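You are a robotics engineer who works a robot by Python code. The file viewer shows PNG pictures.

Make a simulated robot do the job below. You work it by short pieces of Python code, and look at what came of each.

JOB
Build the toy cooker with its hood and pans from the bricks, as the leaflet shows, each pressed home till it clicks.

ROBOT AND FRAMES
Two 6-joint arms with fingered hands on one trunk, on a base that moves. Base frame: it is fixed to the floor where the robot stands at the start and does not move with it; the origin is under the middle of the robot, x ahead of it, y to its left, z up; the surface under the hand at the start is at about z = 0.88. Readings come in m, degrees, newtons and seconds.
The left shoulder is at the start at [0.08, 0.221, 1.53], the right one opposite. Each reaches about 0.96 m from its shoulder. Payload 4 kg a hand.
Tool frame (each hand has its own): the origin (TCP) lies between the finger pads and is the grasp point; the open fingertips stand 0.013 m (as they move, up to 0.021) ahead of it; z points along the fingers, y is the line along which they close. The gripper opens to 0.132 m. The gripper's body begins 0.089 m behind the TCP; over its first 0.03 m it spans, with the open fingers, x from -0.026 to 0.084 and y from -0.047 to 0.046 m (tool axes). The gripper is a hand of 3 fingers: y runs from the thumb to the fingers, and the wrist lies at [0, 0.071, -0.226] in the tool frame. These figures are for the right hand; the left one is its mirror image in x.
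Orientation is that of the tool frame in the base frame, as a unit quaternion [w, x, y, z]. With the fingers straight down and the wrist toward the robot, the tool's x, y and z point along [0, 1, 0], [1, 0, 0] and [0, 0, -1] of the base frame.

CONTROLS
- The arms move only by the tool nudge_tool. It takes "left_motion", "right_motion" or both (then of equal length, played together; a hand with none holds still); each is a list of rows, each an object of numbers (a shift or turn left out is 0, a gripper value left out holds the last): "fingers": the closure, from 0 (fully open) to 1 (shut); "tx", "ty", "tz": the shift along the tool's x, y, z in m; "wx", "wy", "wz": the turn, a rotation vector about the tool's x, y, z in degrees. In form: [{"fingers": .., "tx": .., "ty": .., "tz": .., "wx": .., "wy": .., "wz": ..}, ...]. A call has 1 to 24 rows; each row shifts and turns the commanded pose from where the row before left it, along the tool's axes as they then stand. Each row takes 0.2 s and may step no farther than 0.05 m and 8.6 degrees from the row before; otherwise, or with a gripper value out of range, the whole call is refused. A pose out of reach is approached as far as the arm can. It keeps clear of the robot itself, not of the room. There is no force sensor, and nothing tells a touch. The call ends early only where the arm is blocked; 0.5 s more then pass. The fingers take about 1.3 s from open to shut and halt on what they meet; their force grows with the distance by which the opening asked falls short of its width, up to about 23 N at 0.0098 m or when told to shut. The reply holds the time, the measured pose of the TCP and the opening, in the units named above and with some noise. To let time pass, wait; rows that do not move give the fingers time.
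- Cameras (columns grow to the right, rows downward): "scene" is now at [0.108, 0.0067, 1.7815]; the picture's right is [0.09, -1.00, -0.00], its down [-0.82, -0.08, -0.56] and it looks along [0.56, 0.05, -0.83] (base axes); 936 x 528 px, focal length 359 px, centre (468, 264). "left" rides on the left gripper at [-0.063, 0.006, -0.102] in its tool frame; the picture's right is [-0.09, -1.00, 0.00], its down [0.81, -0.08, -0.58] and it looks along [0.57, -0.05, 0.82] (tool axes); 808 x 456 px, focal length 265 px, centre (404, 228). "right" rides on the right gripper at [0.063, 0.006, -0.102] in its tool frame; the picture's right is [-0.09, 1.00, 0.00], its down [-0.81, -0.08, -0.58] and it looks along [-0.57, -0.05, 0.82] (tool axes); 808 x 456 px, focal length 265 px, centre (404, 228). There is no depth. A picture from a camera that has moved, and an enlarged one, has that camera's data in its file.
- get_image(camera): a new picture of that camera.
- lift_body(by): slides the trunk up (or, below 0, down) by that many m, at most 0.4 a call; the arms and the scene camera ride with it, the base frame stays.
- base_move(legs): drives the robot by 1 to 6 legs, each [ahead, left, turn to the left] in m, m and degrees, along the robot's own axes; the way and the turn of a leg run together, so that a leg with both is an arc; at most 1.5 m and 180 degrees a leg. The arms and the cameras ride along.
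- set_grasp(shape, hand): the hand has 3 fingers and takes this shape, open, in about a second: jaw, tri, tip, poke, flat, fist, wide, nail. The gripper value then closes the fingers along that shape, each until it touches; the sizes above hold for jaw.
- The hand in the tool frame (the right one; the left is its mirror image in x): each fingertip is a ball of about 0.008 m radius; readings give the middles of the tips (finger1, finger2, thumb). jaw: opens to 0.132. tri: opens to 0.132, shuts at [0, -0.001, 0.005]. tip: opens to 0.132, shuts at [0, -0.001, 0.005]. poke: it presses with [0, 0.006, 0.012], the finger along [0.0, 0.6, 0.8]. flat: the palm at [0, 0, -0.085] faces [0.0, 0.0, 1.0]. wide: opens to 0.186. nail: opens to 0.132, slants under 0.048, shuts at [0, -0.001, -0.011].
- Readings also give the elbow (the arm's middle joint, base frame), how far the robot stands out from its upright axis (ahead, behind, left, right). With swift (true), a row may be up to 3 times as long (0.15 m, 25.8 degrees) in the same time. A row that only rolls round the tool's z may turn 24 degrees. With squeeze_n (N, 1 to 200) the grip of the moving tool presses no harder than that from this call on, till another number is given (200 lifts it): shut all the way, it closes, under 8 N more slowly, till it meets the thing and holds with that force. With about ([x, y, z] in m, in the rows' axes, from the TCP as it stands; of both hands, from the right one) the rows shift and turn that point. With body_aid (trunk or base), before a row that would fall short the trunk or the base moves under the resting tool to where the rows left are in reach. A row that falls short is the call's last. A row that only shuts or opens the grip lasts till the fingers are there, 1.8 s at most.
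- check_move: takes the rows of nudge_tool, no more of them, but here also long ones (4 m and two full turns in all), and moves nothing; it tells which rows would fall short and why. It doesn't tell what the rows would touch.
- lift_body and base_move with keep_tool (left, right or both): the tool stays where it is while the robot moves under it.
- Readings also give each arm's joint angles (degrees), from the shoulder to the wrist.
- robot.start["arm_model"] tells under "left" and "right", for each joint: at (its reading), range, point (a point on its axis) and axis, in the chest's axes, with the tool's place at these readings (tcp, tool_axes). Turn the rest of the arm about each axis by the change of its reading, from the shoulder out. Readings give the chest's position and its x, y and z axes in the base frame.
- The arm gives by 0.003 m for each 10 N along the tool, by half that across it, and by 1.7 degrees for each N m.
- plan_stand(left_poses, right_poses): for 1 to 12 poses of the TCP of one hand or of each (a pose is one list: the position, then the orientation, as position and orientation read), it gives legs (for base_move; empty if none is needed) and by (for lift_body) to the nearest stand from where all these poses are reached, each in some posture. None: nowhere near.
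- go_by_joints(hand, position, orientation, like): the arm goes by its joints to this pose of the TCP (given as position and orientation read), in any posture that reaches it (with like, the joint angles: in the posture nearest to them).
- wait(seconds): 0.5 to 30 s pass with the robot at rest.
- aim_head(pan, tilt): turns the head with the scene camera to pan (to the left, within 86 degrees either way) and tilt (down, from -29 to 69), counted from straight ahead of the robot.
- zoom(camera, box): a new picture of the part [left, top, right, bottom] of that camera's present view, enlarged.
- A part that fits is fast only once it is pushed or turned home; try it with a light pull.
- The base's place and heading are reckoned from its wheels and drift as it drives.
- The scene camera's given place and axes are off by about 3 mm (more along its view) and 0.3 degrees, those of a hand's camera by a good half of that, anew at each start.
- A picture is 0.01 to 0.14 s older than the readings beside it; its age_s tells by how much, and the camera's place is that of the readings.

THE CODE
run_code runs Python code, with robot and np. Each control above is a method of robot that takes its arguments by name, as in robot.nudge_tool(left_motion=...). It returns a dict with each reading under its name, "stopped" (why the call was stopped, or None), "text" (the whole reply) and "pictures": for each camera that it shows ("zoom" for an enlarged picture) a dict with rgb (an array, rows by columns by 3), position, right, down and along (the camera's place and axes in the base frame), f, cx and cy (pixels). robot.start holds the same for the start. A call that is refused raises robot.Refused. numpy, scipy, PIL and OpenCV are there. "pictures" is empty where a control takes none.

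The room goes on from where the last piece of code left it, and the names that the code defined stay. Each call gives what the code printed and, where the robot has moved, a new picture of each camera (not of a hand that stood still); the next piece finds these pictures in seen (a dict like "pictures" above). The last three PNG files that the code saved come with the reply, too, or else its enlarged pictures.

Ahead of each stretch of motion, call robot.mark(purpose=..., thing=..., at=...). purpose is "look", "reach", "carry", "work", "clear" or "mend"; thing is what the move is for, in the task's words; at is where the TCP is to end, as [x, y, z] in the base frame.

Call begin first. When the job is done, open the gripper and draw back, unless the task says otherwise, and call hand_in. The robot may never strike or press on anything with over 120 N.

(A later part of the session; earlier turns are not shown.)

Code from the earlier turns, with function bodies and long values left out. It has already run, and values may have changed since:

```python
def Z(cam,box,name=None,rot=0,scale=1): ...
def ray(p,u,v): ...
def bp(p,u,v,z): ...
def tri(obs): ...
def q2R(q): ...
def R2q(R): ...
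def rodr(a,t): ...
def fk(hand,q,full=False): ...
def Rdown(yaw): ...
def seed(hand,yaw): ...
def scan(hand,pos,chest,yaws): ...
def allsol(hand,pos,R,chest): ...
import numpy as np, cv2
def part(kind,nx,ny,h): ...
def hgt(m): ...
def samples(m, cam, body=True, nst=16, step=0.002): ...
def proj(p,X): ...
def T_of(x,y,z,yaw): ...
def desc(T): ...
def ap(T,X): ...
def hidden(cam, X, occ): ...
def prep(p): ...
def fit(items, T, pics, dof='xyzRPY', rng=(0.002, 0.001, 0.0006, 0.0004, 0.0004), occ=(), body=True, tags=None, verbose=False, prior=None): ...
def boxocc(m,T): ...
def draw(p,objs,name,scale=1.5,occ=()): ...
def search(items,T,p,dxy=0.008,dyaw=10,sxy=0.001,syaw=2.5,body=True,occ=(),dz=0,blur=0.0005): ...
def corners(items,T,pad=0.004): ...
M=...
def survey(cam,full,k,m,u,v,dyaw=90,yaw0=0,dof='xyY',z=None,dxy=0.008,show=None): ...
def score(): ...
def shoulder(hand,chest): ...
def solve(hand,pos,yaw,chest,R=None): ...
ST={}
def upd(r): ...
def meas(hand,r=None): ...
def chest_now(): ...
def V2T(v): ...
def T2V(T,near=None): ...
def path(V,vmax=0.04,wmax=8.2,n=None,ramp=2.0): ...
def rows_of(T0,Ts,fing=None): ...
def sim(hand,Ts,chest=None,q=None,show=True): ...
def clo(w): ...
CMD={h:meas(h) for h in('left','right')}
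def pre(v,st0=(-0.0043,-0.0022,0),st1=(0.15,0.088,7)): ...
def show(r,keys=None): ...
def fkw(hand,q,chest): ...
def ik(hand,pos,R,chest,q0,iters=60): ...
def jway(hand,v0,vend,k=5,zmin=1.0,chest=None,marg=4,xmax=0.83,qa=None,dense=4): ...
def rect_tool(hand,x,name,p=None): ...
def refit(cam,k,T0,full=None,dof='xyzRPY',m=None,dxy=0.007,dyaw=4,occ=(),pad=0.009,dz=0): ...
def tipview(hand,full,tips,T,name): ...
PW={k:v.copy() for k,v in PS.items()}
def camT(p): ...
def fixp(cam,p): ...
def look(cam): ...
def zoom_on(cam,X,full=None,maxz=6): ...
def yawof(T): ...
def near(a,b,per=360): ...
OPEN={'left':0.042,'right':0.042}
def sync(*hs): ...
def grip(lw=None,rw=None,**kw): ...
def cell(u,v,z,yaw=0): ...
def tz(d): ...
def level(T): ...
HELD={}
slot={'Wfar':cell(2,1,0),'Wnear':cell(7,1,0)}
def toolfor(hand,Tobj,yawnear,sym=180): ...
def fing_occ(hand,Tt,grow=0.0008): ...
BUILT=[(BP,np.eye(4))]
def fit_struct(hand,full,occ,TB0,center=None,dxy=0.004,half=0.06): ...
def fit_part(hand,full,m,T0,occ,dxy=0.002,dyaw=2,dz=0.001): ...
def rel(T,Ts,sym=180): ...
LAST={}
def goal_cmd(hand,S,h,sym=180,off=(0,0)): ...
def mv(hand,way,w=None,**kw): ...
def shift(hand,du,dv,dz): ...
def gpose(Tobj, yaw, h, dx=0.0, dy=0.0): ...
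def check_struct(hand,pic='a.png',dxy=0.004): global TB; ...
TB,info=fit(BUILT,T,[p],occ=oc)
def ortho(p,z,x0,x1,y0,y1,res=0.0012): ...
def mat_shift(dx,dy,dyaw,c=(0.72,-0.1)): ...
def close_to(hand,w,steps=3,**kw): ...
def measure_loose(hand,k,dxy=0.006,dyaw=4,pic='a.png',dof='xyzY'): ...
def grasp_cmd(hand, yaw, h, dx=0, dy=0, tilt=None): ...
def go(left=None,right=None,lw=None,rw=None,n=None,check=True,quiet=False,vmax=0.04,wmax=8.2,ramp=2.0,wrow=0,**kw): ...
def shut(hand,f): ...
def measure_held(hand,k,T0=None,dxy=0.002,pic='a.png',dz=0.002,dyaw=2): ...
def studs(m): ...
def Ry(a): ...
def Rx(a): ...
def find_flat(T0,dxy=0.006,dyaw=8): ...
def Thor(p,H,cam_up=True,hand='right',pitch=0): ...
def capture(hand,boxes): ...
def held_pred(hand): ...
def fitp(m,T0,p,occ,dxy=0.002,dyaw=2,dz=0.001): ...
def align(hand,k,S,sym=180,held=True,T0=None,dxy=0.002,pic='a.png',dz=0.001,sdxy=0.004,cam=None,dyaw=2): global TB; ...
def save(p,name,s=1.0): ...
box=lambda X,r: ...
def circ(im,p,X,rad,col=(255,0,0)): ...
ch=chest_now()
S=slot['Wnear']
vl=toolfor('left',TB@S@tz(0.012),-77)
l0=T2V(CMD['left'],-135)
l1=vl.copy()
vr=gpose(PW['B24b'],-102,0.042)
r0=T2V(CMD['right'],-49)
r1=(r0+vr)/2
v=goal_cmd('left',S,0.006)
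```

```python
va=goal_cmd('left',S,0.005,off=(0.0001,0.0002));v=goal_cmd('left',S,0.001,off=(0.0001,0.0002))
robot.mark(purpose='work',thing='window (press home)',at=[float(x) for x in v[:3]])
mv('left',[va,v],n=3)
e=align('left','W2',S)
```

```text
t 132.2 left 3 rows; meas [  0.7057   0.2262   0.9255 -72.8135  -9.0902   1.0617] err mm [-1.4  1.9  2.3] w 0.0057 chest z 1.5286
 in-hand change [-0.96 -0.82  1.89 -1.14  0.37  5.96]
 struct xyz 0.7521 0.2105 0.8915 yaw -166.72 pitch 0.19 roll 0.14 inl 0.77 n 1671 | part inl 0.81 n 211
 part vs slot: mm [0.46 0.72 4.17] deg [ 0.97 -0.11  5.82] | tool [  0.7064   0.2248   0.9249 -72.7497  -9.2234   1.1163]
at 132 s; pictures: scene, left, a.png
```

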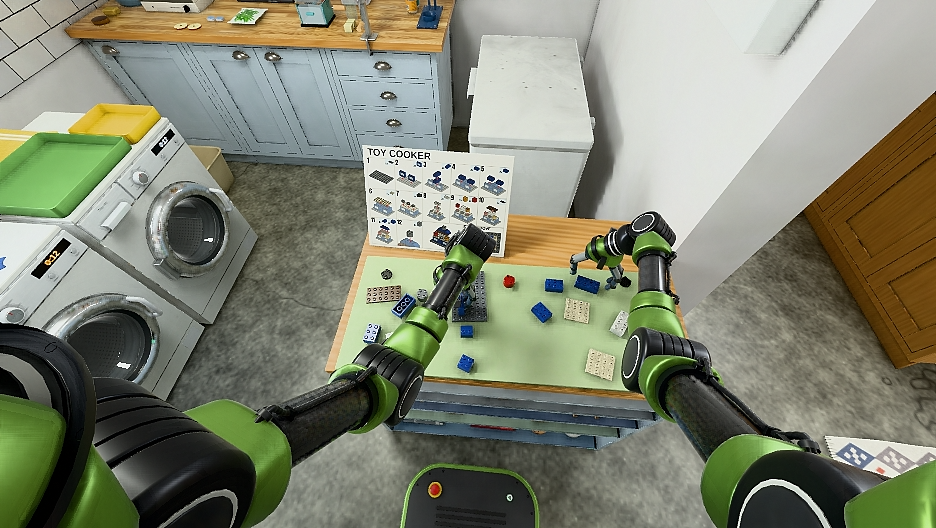

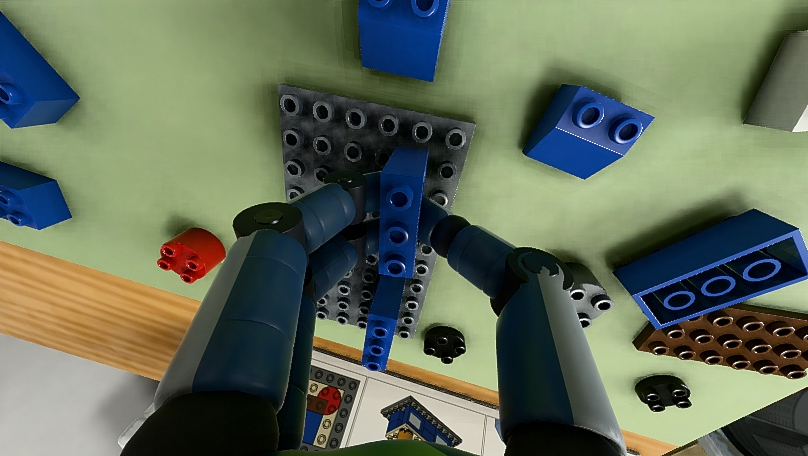

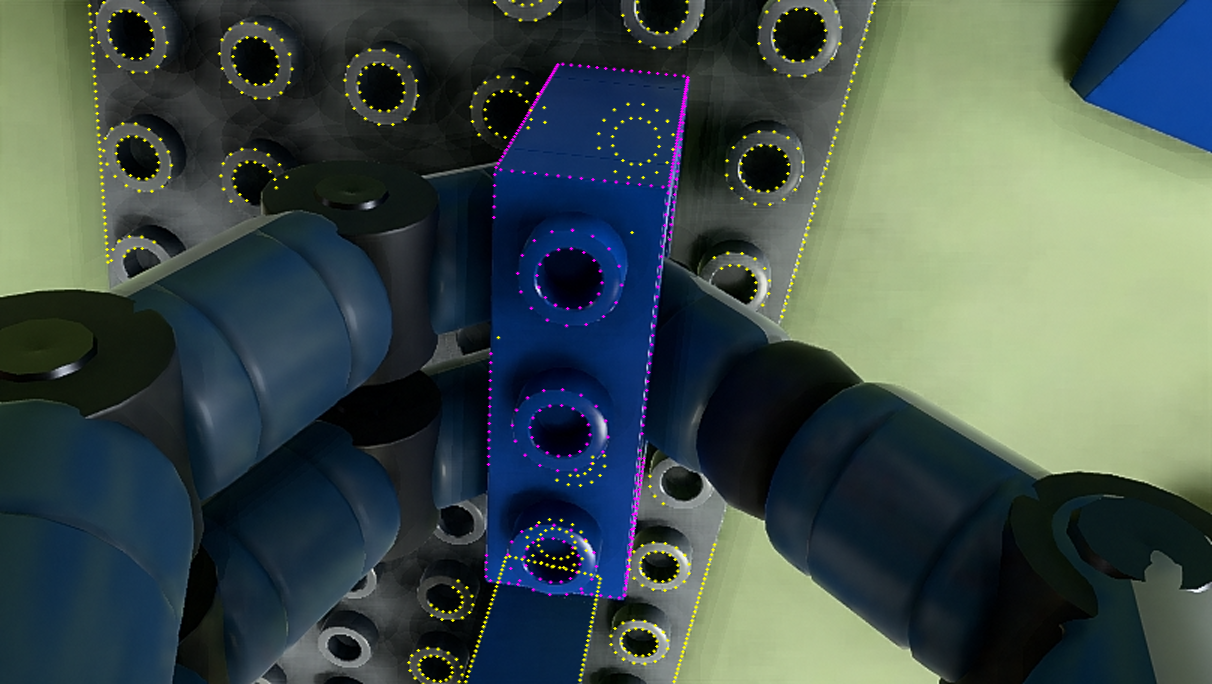

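```python
va=goal_cmd('left',S,0.005);v=goal_cmd('left',S,0.0025)
mv('left',[va,v],n=3)
e=align('left','W2',S,dyaw=4)
```

```text
t 133.5 left 3 rows; meas [  0.7057   0.2254   0.9231 -78.6131  -7.8132   2.1012] err mm [-1.7  0.7  1.5] w 0.0006 chest z 1.5286
 in-hand change [-0.22 -1.07  3.28  2.49  0.39 -4.29]
 struct xyz 0.7507 0.2114 0.8928 yaw -166.75 pitch 0.13 roll 0.00 inl 0.78 n 1710 | part inl 0.35 n 205
 part vs slot: mm [1.57 0.71 4.65] deg [-2.67 -0.35 -4.26] | tool [  0.7041   0.226    0.9235 -78.5358  -7.7645   2.1817]
at 133 s; pictures: scene, left, a.png
```

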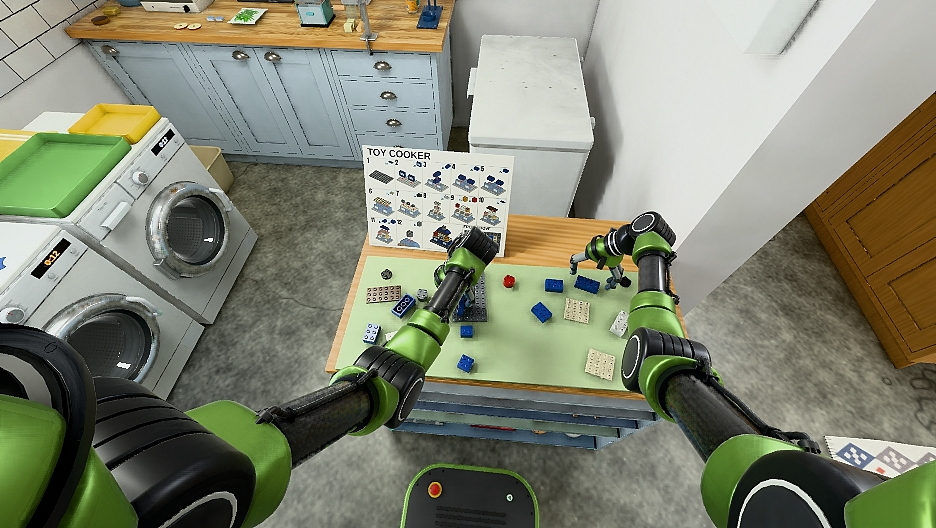

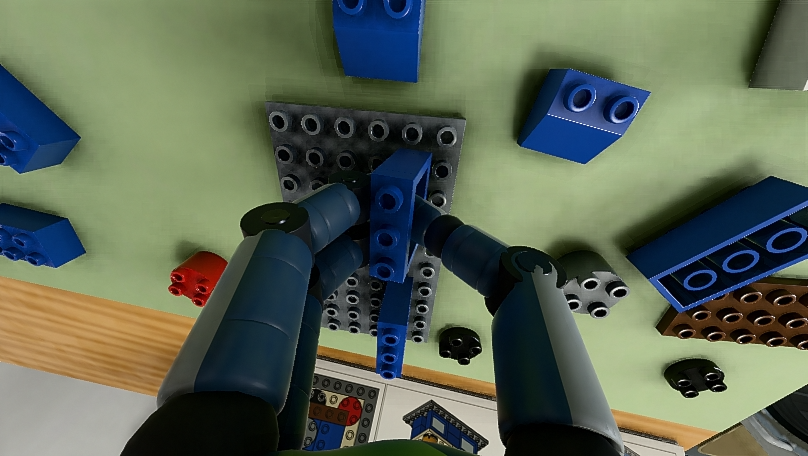

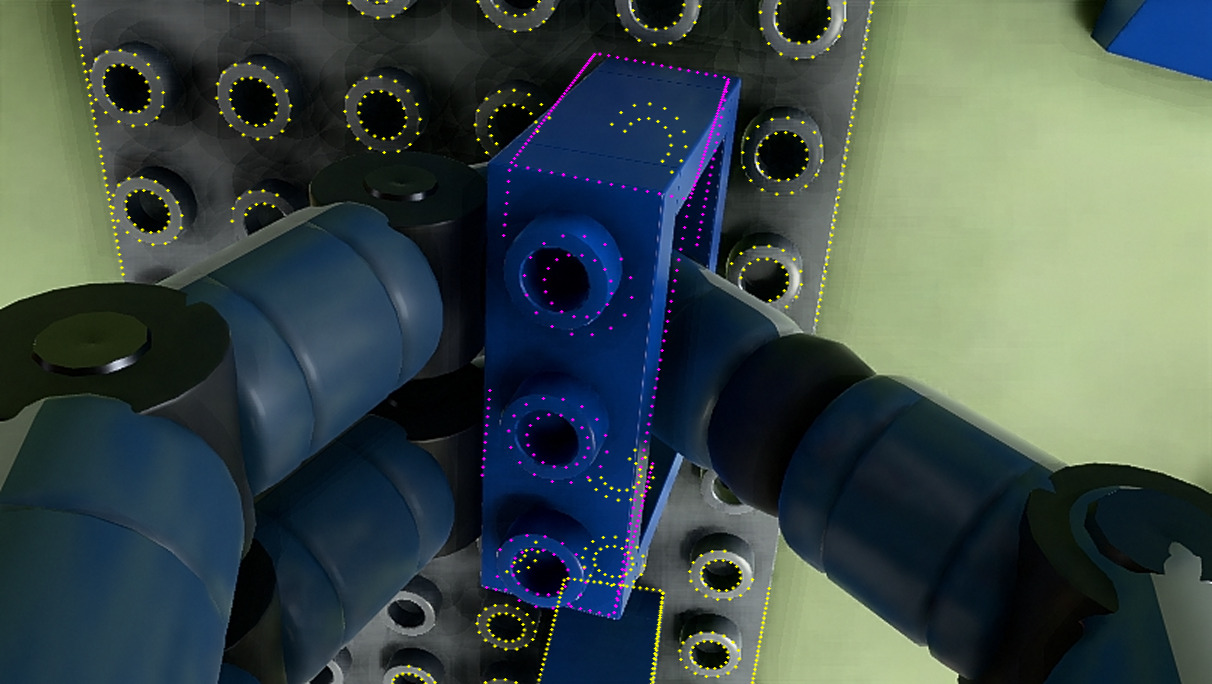

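```python
def multifit(m,T0,p,oc,rolls=(0,),pitches=(0,),dxy=0.003,dyaw=4,dz=0.003,hc=None):
    res=[];hc=m['h']/2 if hc is None else hc
    for a in rolls:
        for b in pitches:
            T=T0@tz(hc)@Rx(a)@Ry(b)@tz(-hc)
            T,s_=search(m,T,p,dxy=dxy,dyaw=dyaw,sxy=0.001,syaw=2,occ=oc,dz=dz)
            T,i=fit(m,T,[p],occ=oc,rng=(0.0012,0.0008,0.0005,0.0004,0.0003,0.0003));res.append((i['inl'],T))
    res.sort(key=lambda x:-x[0]);print([round(x[0],2) for x in res]);return res[0][1]
T=multifit(M['W'],LAST['T'],LAST['p'],LAST['oc'],rolls=(-12,-8,-4,0,4,8,12))
LAST['T']=T;HELD['left']=np.linalg.inv(LAST['Tt'])@T
print(rel(T,TB@S).round(2),desc(HELD['left']),ST['left_fingertips'])
draw(LAST['p'],[(M['W'],T)],'a.png',occ=LAST['oc'])
pz=zoom_on('right',corners(M['W'],T,0.02));save(pz,'b.png')
pz=zoom_on('scene',corners(M['W'],T,0.02));save(pz,'c.png')
```

```text
[0.88, 0.87, 0.6, 0.57, 0.53, 0.43, 0.31]
[ 1.59 -2.21  5.07 -7.92  0.02 -0.77] xyz 0.0017 -0.0038 0.0198 yaw -0.77 pitch 3.90 roll -164.96 [[-0.012, 0.0049, 0.0036], [0.0124, 0.0045, 0.004], [-0.0003, -0.0026, -0.0004]]
at 133 s; pictures: a.png, b.png, c.png
```

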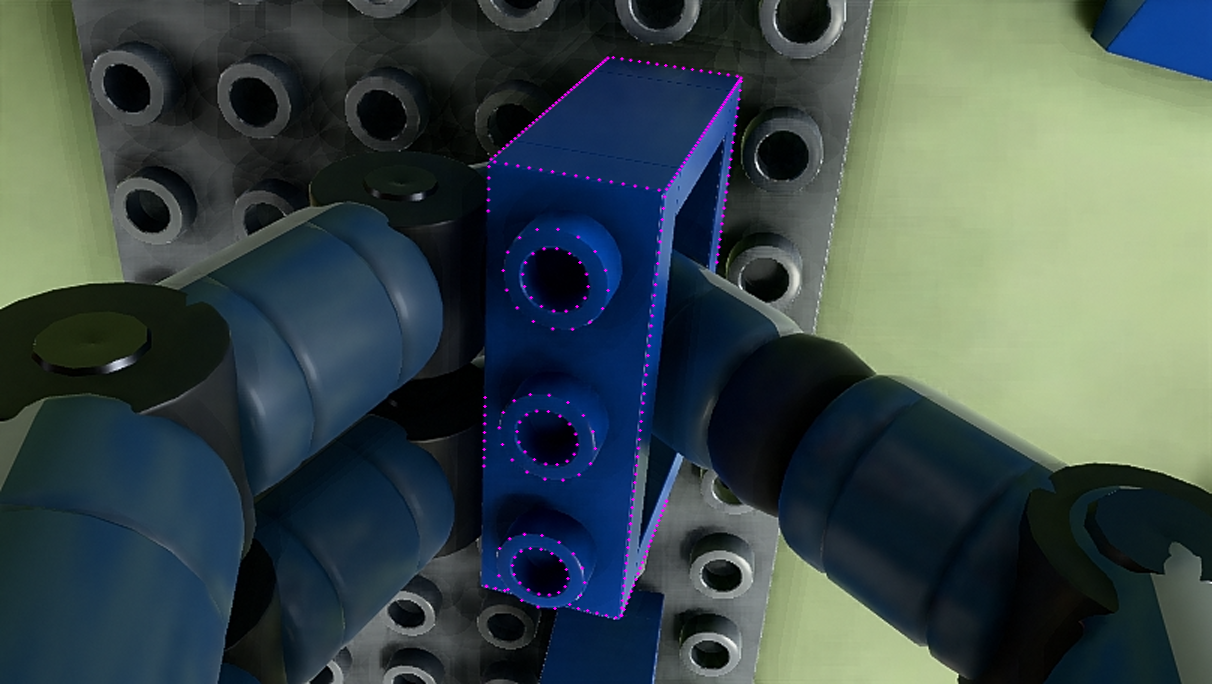

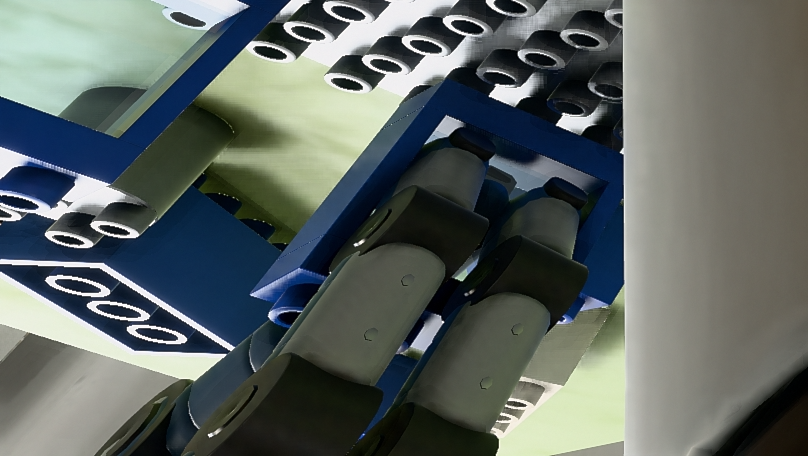

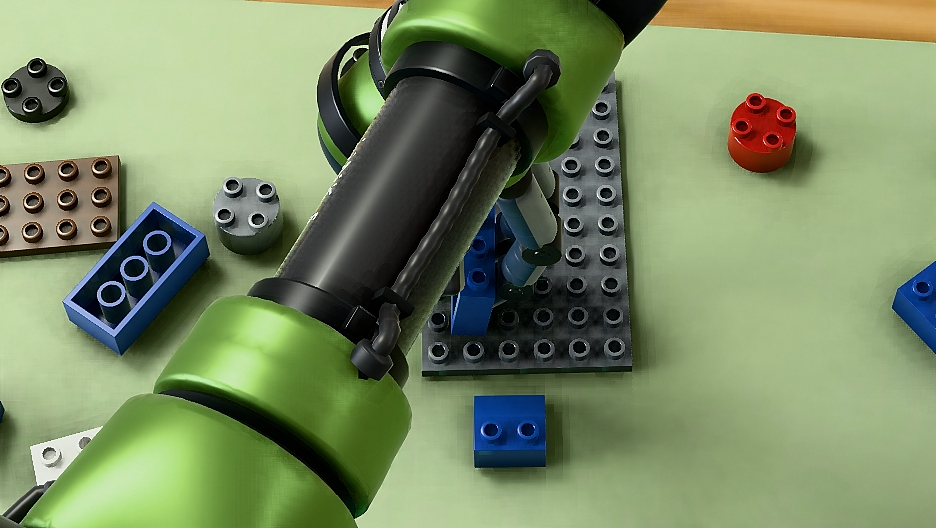

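```python
v=goal_cmd('left',S,0.0062);print(v)
mv('left',[v],n=2)
e=align('left','W2',S,dyaw=4)
if abs(e[3])>1.5 or True:
    T=multifit(M['W'],LAST['T'],LAST['p'],LAST['oc'],rolls=(-5,0,5));LAST['T']=T;HELD['left']=np.linalg.inv(LAST['Tt'])@T;print(rel(T,TB@S).round(2),desc(HELD['left']),ST['left_fingertips'])
```

```text
[  0.70892367   0.22547451   0.92297248 -78.02999026 -15.54973956   0.25089826]
 t 134.4 left 2 rows; meas [  0.7065   0.2267   0.9249 -77.9457 -15.6052  -0.029 ] err mm [-2.4  1.2  1.9] w 0.0006 chest z 1.5286
 in-hand change [-0.05  0.71  0.02  2.7   0.18 -0.35]
 struct xyz 0.7505 0.2113 0.8923 yaw -166.77 pitch 0.21 roll -0.00 inl 0.78 n 1670 | part inl 0.86 n 197
 part vs slot: mm [-1.07 -0.24  6.7 ] deg [-2.66 -0.07 -0.24] | tool [  0.7064   0.2267   0.9246 -77.9826 -15.488    0.0581]
[0.85, 0.85, 0.55]
[-1.06 -0.24  6.7  -2.66 -0.09 -0.24] xyz 0.0016 -0.0045 0.0196 yaw -0.48 pitch 3.60 roll -162.23 [[-0.012, 0.0049, 0.0036], [0.0124, 0.0045, 0.004], [-0.0003, -0.0026, -0.0004]]
at 134 s; pictures: scene, left, a.png
```

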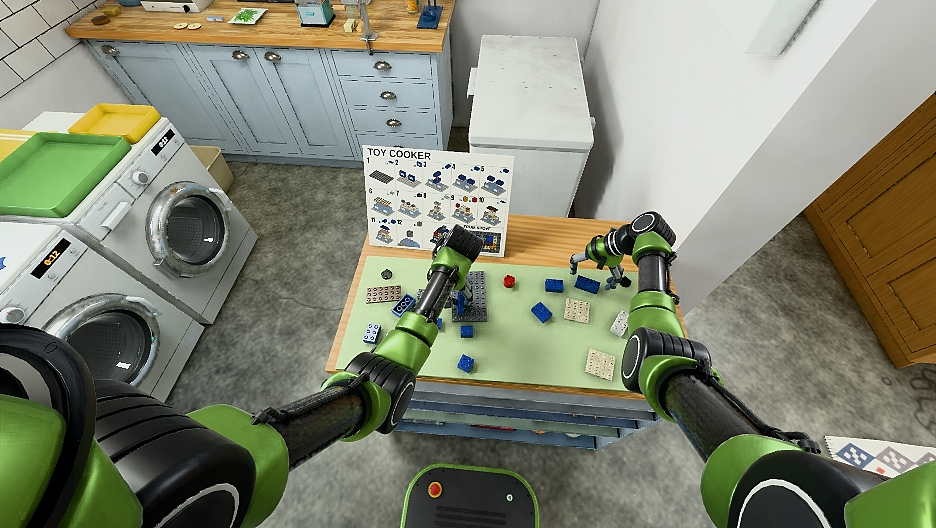

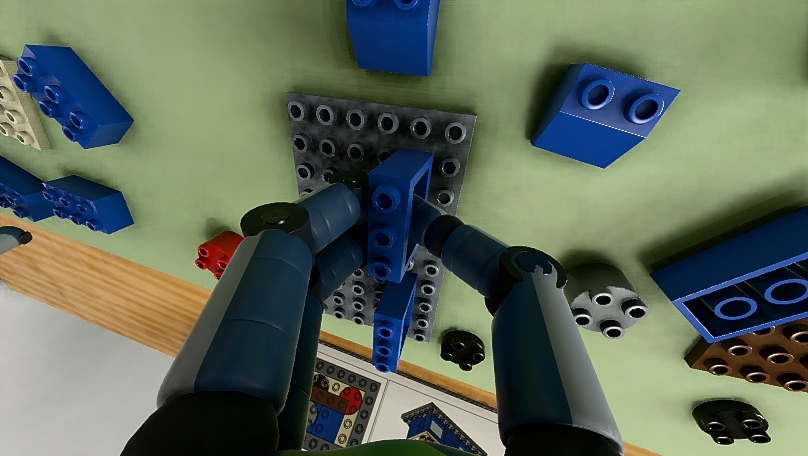

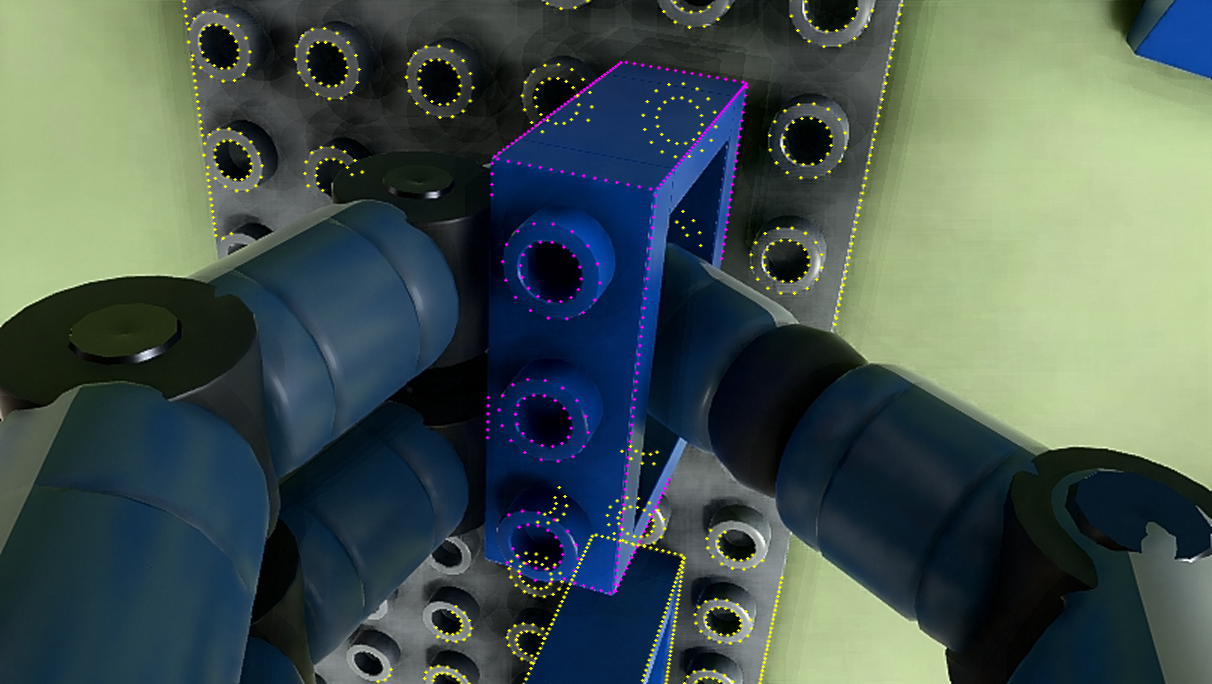

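```python
va=goal_cmd('left',S,0.0055);v=goal_cmd('left',S,0.001)
mv('left',[va,v],n=4)
e=align('left','W2',S,dyaw=4,dz=0.003)
T=multifit(M['W'],LAST['T'],LAST['p'],LAST['oc'],rolls=(-5,0,5));LAST['T']=T;HELD['left']=np.linalg.inv(LAST['Tt'])@T;print(rel(T,TB@S).round(2),desc(HELD['left']),ST['left_fingertips'])
```

```text
t 135.5 left 4 rows; meas [  0.7044   0.2259   0.9208 -77.9091 -18.011   -0.403 ] err mm [-3.3  0.1  3.5] w 0.0006 chest z 1.5287
 in-hand change [ 0.05 -0.69  0.9  -2.64  0.73 -1.34]
 struct xyz 0.7505 0.2103 0.8935 yaw -166.63 pitch 0.19 roll 0.03 inl 0.75 n 1758 | part inl 0.88 n 202
 part vs slot: mm [-0.08  0.16  3.07] deg [ 2.56 -0.95 -1.63] | tool [  0.7051   0.2265   0.9212 -77.966  -18.0669  -0.4216]
[0.88, 0.68, 0.55]
[-0.09  0.16  3.06  2.56 -0.95 -1.63] xyz 0.0016 -0.0035 0.0189 yaw 0.59 pitch 2.52 roll -164.81 [[-0.0122, 0.0035, 0.004], [0.0124, 0.0045, 0.004], [-0.0003, -0.0026, -0.0004]]
at 135 s; pictures: scene, left, a.png
```

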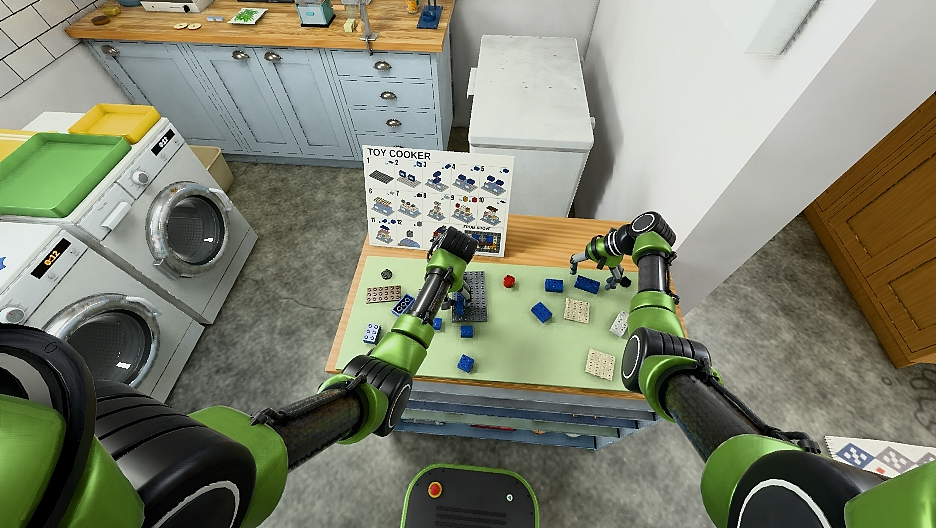

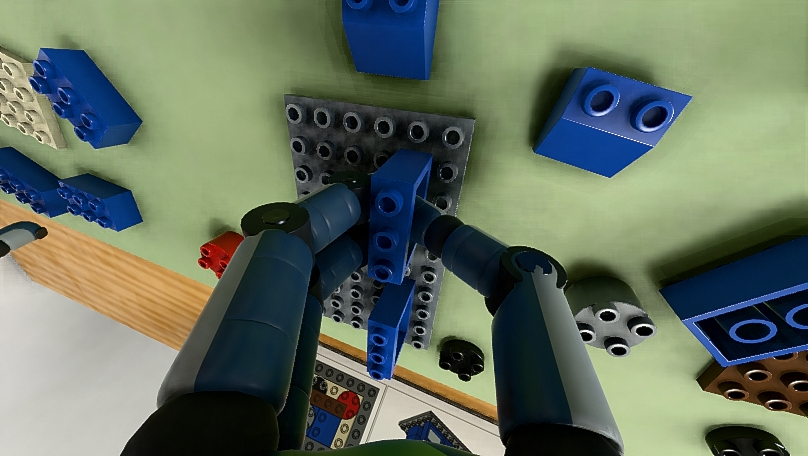

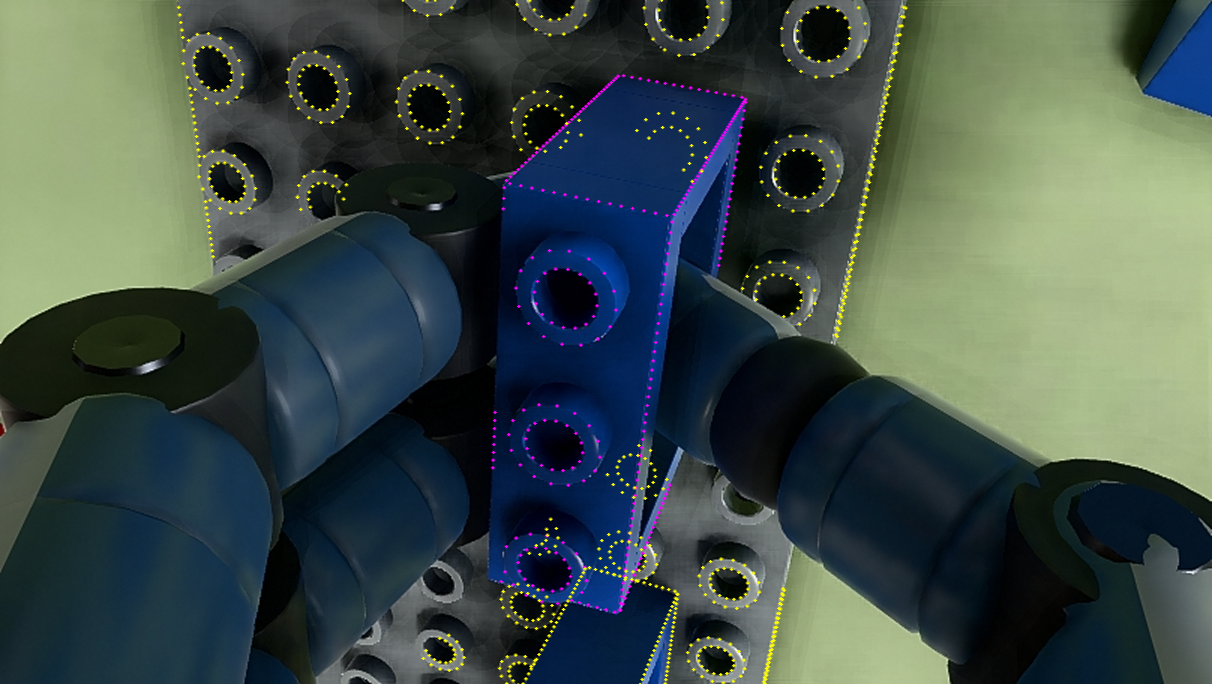

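```python
va=goal_cmd('left',S,0.002);vb=goal_cmd('left',S,-0.002);vc=goal_cmd('left',S,0.001)
def play(hand,Vs,fing=None,**kw):
    Ts=[V2T(v) for v in Vs];r=upd(robot.nudge_tool(**{hand+'_motion':rows_of(CMD[hand],Ts,fing)},**kw));CMD[hand]=Ts[-1]
    print(' t',r['clock'],'err mm',((meas(hand)-CMD[hand])[:3,3]*1000).round(1),'w',r[hand+'_grip_width'],r['stopped']);return r
play('left',[va,(va+vb)/2,vb,vb,vb,vc])
e=align('left','W2',S,dyaw=4,dz=0.003)
T=multifit(M['W'],LAST['T'],LAST['p'],LAST['oc'],rolls=(-5,0,5));LAST['T']=T;HELD['left']=np.linalg.inv(LAST['Tt'])@T;print(rel(T,TB@S).round(2),desc(HELD['left']),ST['left_fingertips'])
```

```text
t 137.1 err mm [-0.   1.7  1.5] w 0.0003 None
 in-hand change [-1.06  0.07  0.59  0.24  2.71  0.04]
 struct xyz 0.7491 0.2118 0.8929 yaw -166.74 pitch 0.16 roll 0.04 inl 0.77 n 1676 | part inl 0.88 n 202
 part vs slot: mm [-0.04  0.13  1.  ] deg [ 0.02 -2.64  0.37] | tool [  0.7046   0.2275   0.918  -76.1877 -15.5914  -1.3781]
[0.9, 0.57, 0.52]
[-0.05  0.13  1.    0.03 -2.63  0.36] xyz 0.0005 -0.0035 0.0184 yaw -0.15 pitch -0.08 roll -164.59 [[-0.0122, 0.0035, 0.004], [0.0124, 0.0045, 0.004], [-0.0001, -0.003, 0.0011]]
at 137 s; pictures: scene, a.png
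```

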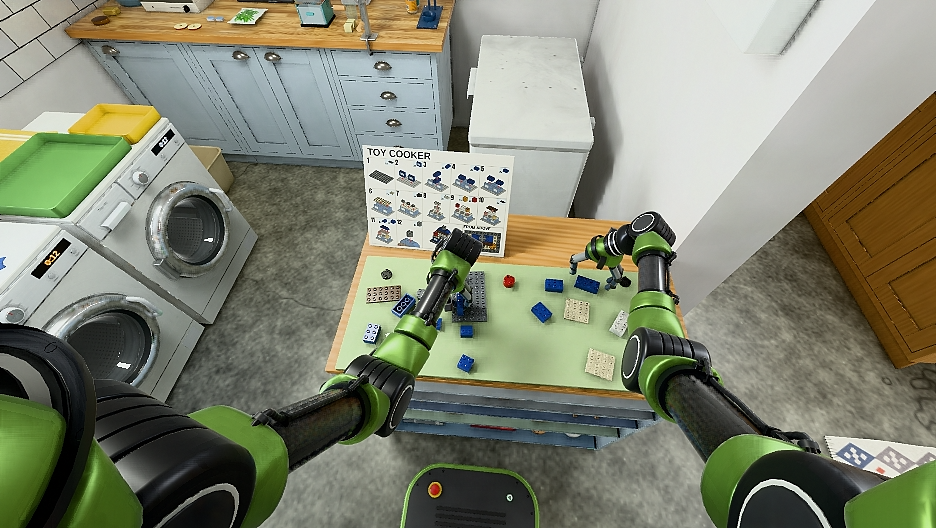

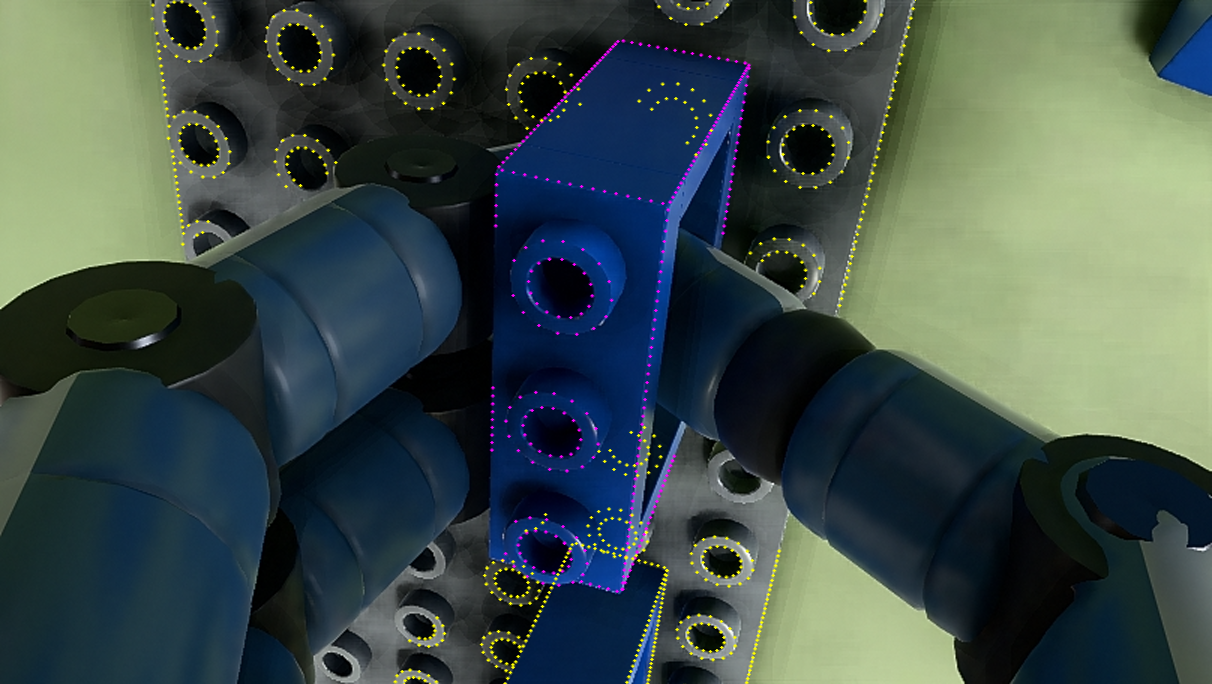

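```python
va=goal_cmd('left',S,0.0);vb=goal_cmd('left',S,-0.005);vc=goal_cmd('left',S,0.0)
play('left',[va,(va+vb)/2,vb,vb,vb,vc])
e=align('left','W2',S,dyaw=4,dz=0.003)
T=multifit(M['W'],LAST['T'],LAST['p'],LAST['oc'],pitches=(-3,0,3));LAST['T']=T;HELD['left']=np.linalg.inv(LAST['Tt'])@T;print(rel(T,TB@S).round(2),desc(HELD['left']),ST['left_fingertips'])
```

```text
t 138.8 err mm [-1.3  0.7  2.2] w 0.0005 None
 in-hand change [-0.11  0.02  0.05 -0.02 -0.15  0.48]
 struct xyz 0.7501 0.2110 0.8925 yaw -166.76 pitch 0.22 roll -0.05 inl 0.78 n 1668 | part inl 0.86 n 202
 part vs slot: mm [-0.06  0.07 -0.05] deg [0.   0.04 0.38] | tool [  0.7049   0.2265   0.9165 -77.0143 -14.8947  -3.6652]
[0.89, 0.87, 0.87]
[-0.11  0.09 -0.07  0.01  0.09  0.39] xyz 0.0005 -0.0035 0.0184 yaw -0.56 pitch 0.24 roll -164.62 [[-0.0122, 0.0035, 0.004], [0.0124, 0.0045, 0.004], [-0.0001, -0.003, 0.0011]]
at 139 s; pictures: scene, a.png
```

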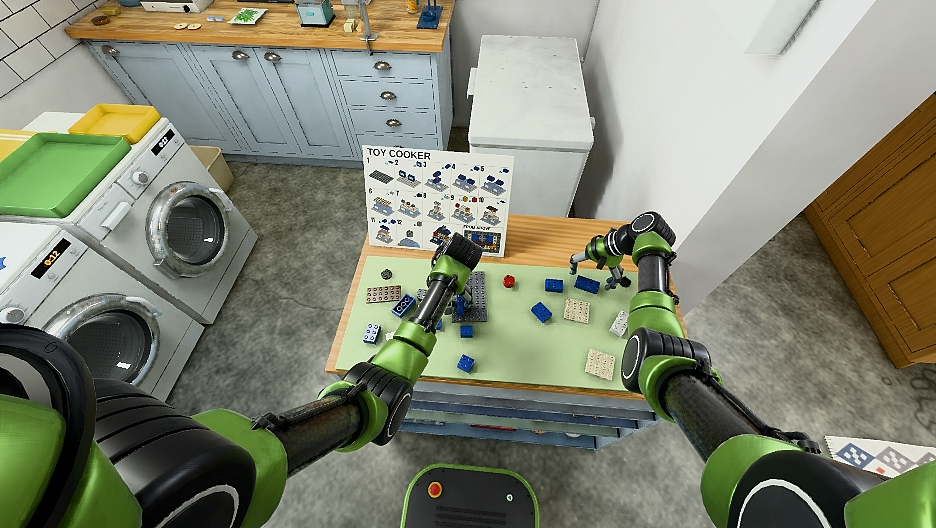

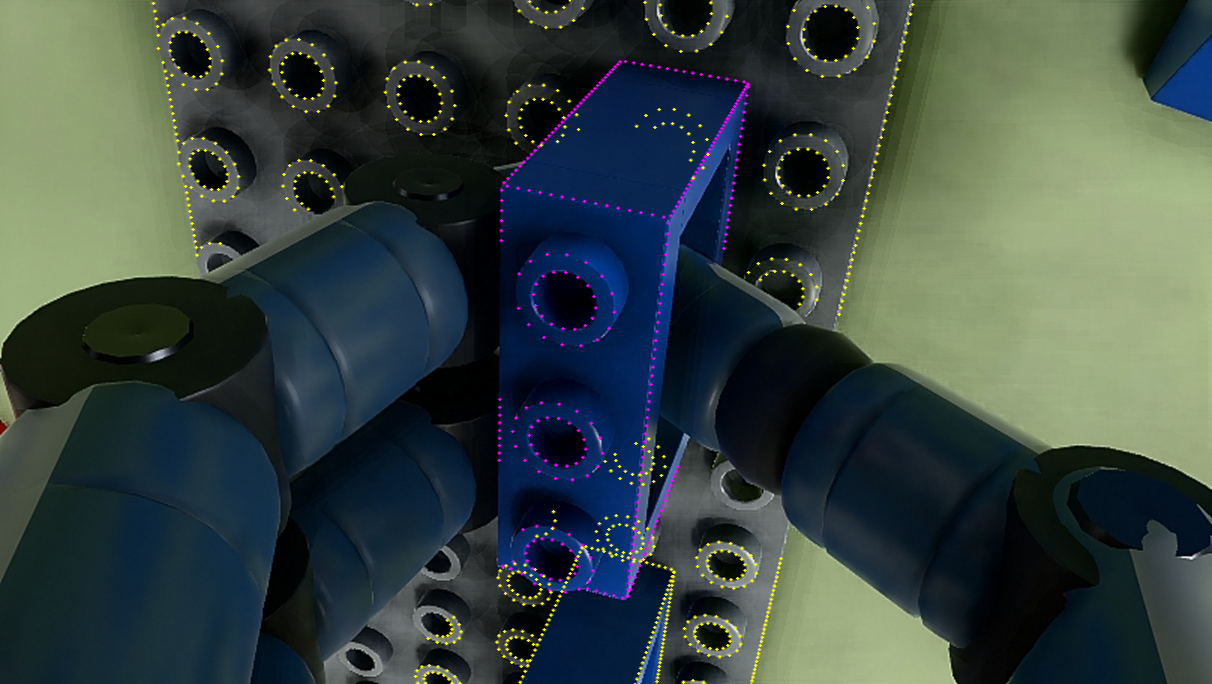

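```python
TBseat=TB.copy();vs=T2V(CMD['left'],-77)
v=vs.copy();v[2]+=0.004
robot.mark(purpose='work',thing='window (light pull)',at=[float(x) for x in v[:3]])
play('left',[(vs+v)/2,v])
e=align('left','W2',S,dyaw=2,dz=0.002)
```

```text
t 139.6 err mm [-1.   0.9  1.6] w 0.0004 None
 in-hand change [-0.65  0.14 -1.08 -0.44  0.94  0.54]
 struct xyz 0.7490 0.2098 0.8936 yaw -166.78 pitch -0.75 roll -0.01 inl 0.75 n 1652 | part inl 0.88 n 201
 part vs slot: mm [-0.18  0.05  0.15] deg [0.41 0.02 0.87] | tool [  0.7047   0.2254   0.9196 -77.0733 -14.9075  -3.5508]
at 142 s; pictures: scene, left, a.png
```

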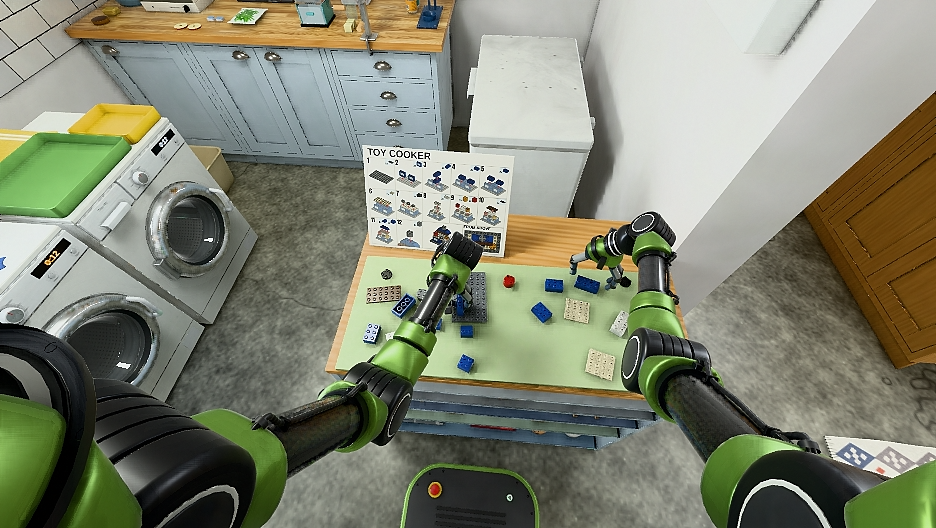

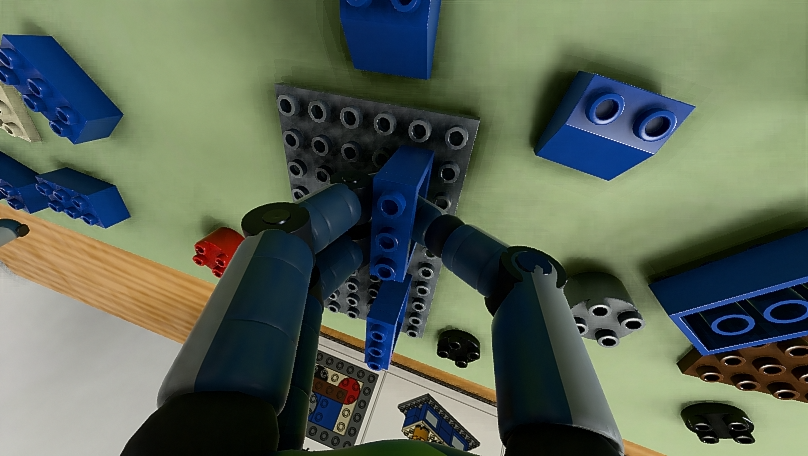

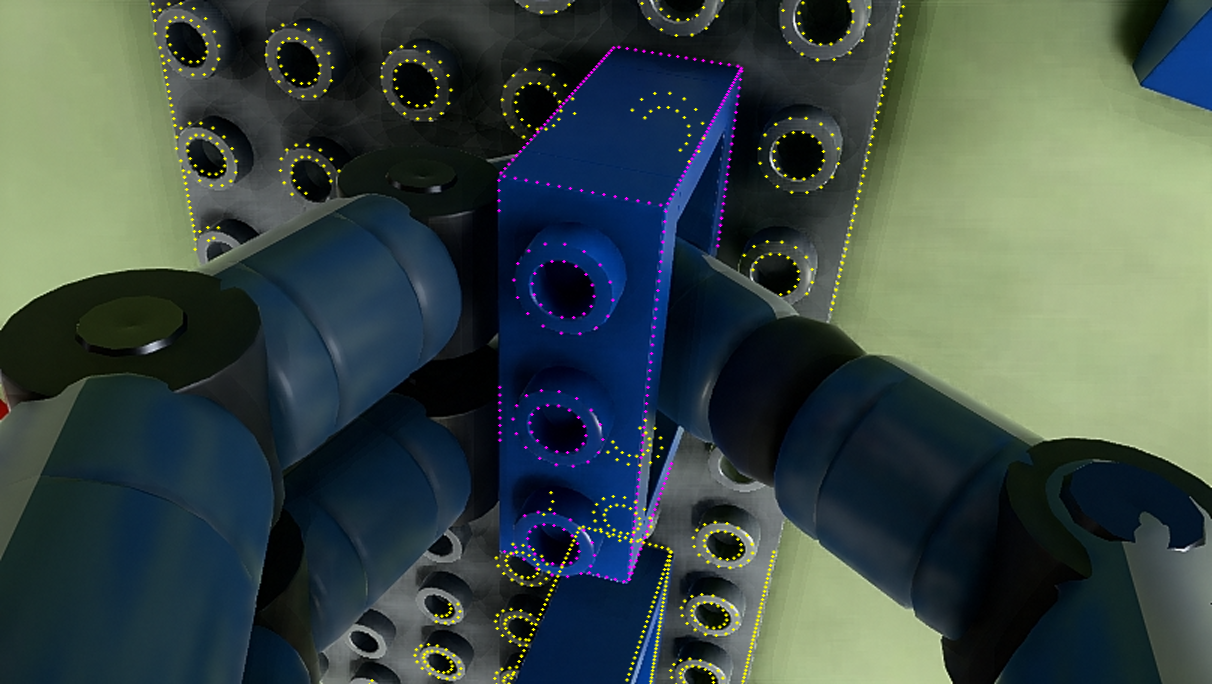

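```python
BUILT.append((M['W'],S));TB=TBseat.copy()
def vv(dz,k):
    v=vs.copy();v[2]+=dz;v[4:]*=k;return v
robot.mark(purpose='clear',thing='window',at=[float(x) for x in vv(0.05,0)[:3]])
Vs=[vv(0.001,1),vv(-0.0005,1),vv(0,1),vv(0,1),vv(0.002,1),vv(0.004,0.75),vv(0.005,0.45),vv(0.007,0.2),vv(0.012,0),vv(0.03,0),vv(0.045,0)]
fg=[None,None,None,clo(0.008),None,clo(0.02),clo(0.032),clo(0.042),None,None,None]
sim('left',[V2T(v) for v in Vs])
play('left',Vs,fg);OPEN['left']=0.042
full,oc=check_struct('left')
T,p=refit('left','W2',TB@S,full,occ=oc,dxy=0.001,dyaw=0);print(rel(T,TB@S).round(2))
measure_loose('right','B24b',pic='b.png')
```

```text
left 11 margins [15, 15, 15, 15, 15, 13, 11, 10, 8, 5, 3] end q [ -24   25   68  -36 -111  -67]
 t 146.5 err mm [-1.1  0.1  1. ] w 0.0413 None
 struct xyz 0.7507 0.2094 0.8915 yaw -168.22 pitch 0.10 roll 0.06 inl 0.78 n 1779
left W2 xyz 0.7067 0.2246 0.8974 yaw -168.03 pitch 0.38 roll 0.16 {'n': 200, 'inl': 0.79, 'rms': 0.057} 0.58
[-0.05  0.14  0.32  0.09  0.28  0.18]
right B24b xyz 0.8492 -0.1121 0.8920 yaw 78.33 pitch 0.00 roll 0.00 {'n': 394, 'inl': 0.886, 'rms': 0.047} 0.51
  in tool: xyz -0.0034 -0.0011 0.0468 yaw -90.30 pitch -0.03 roll -179.88
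at 146 s; pictures: scene, left, a.png, b.png
```

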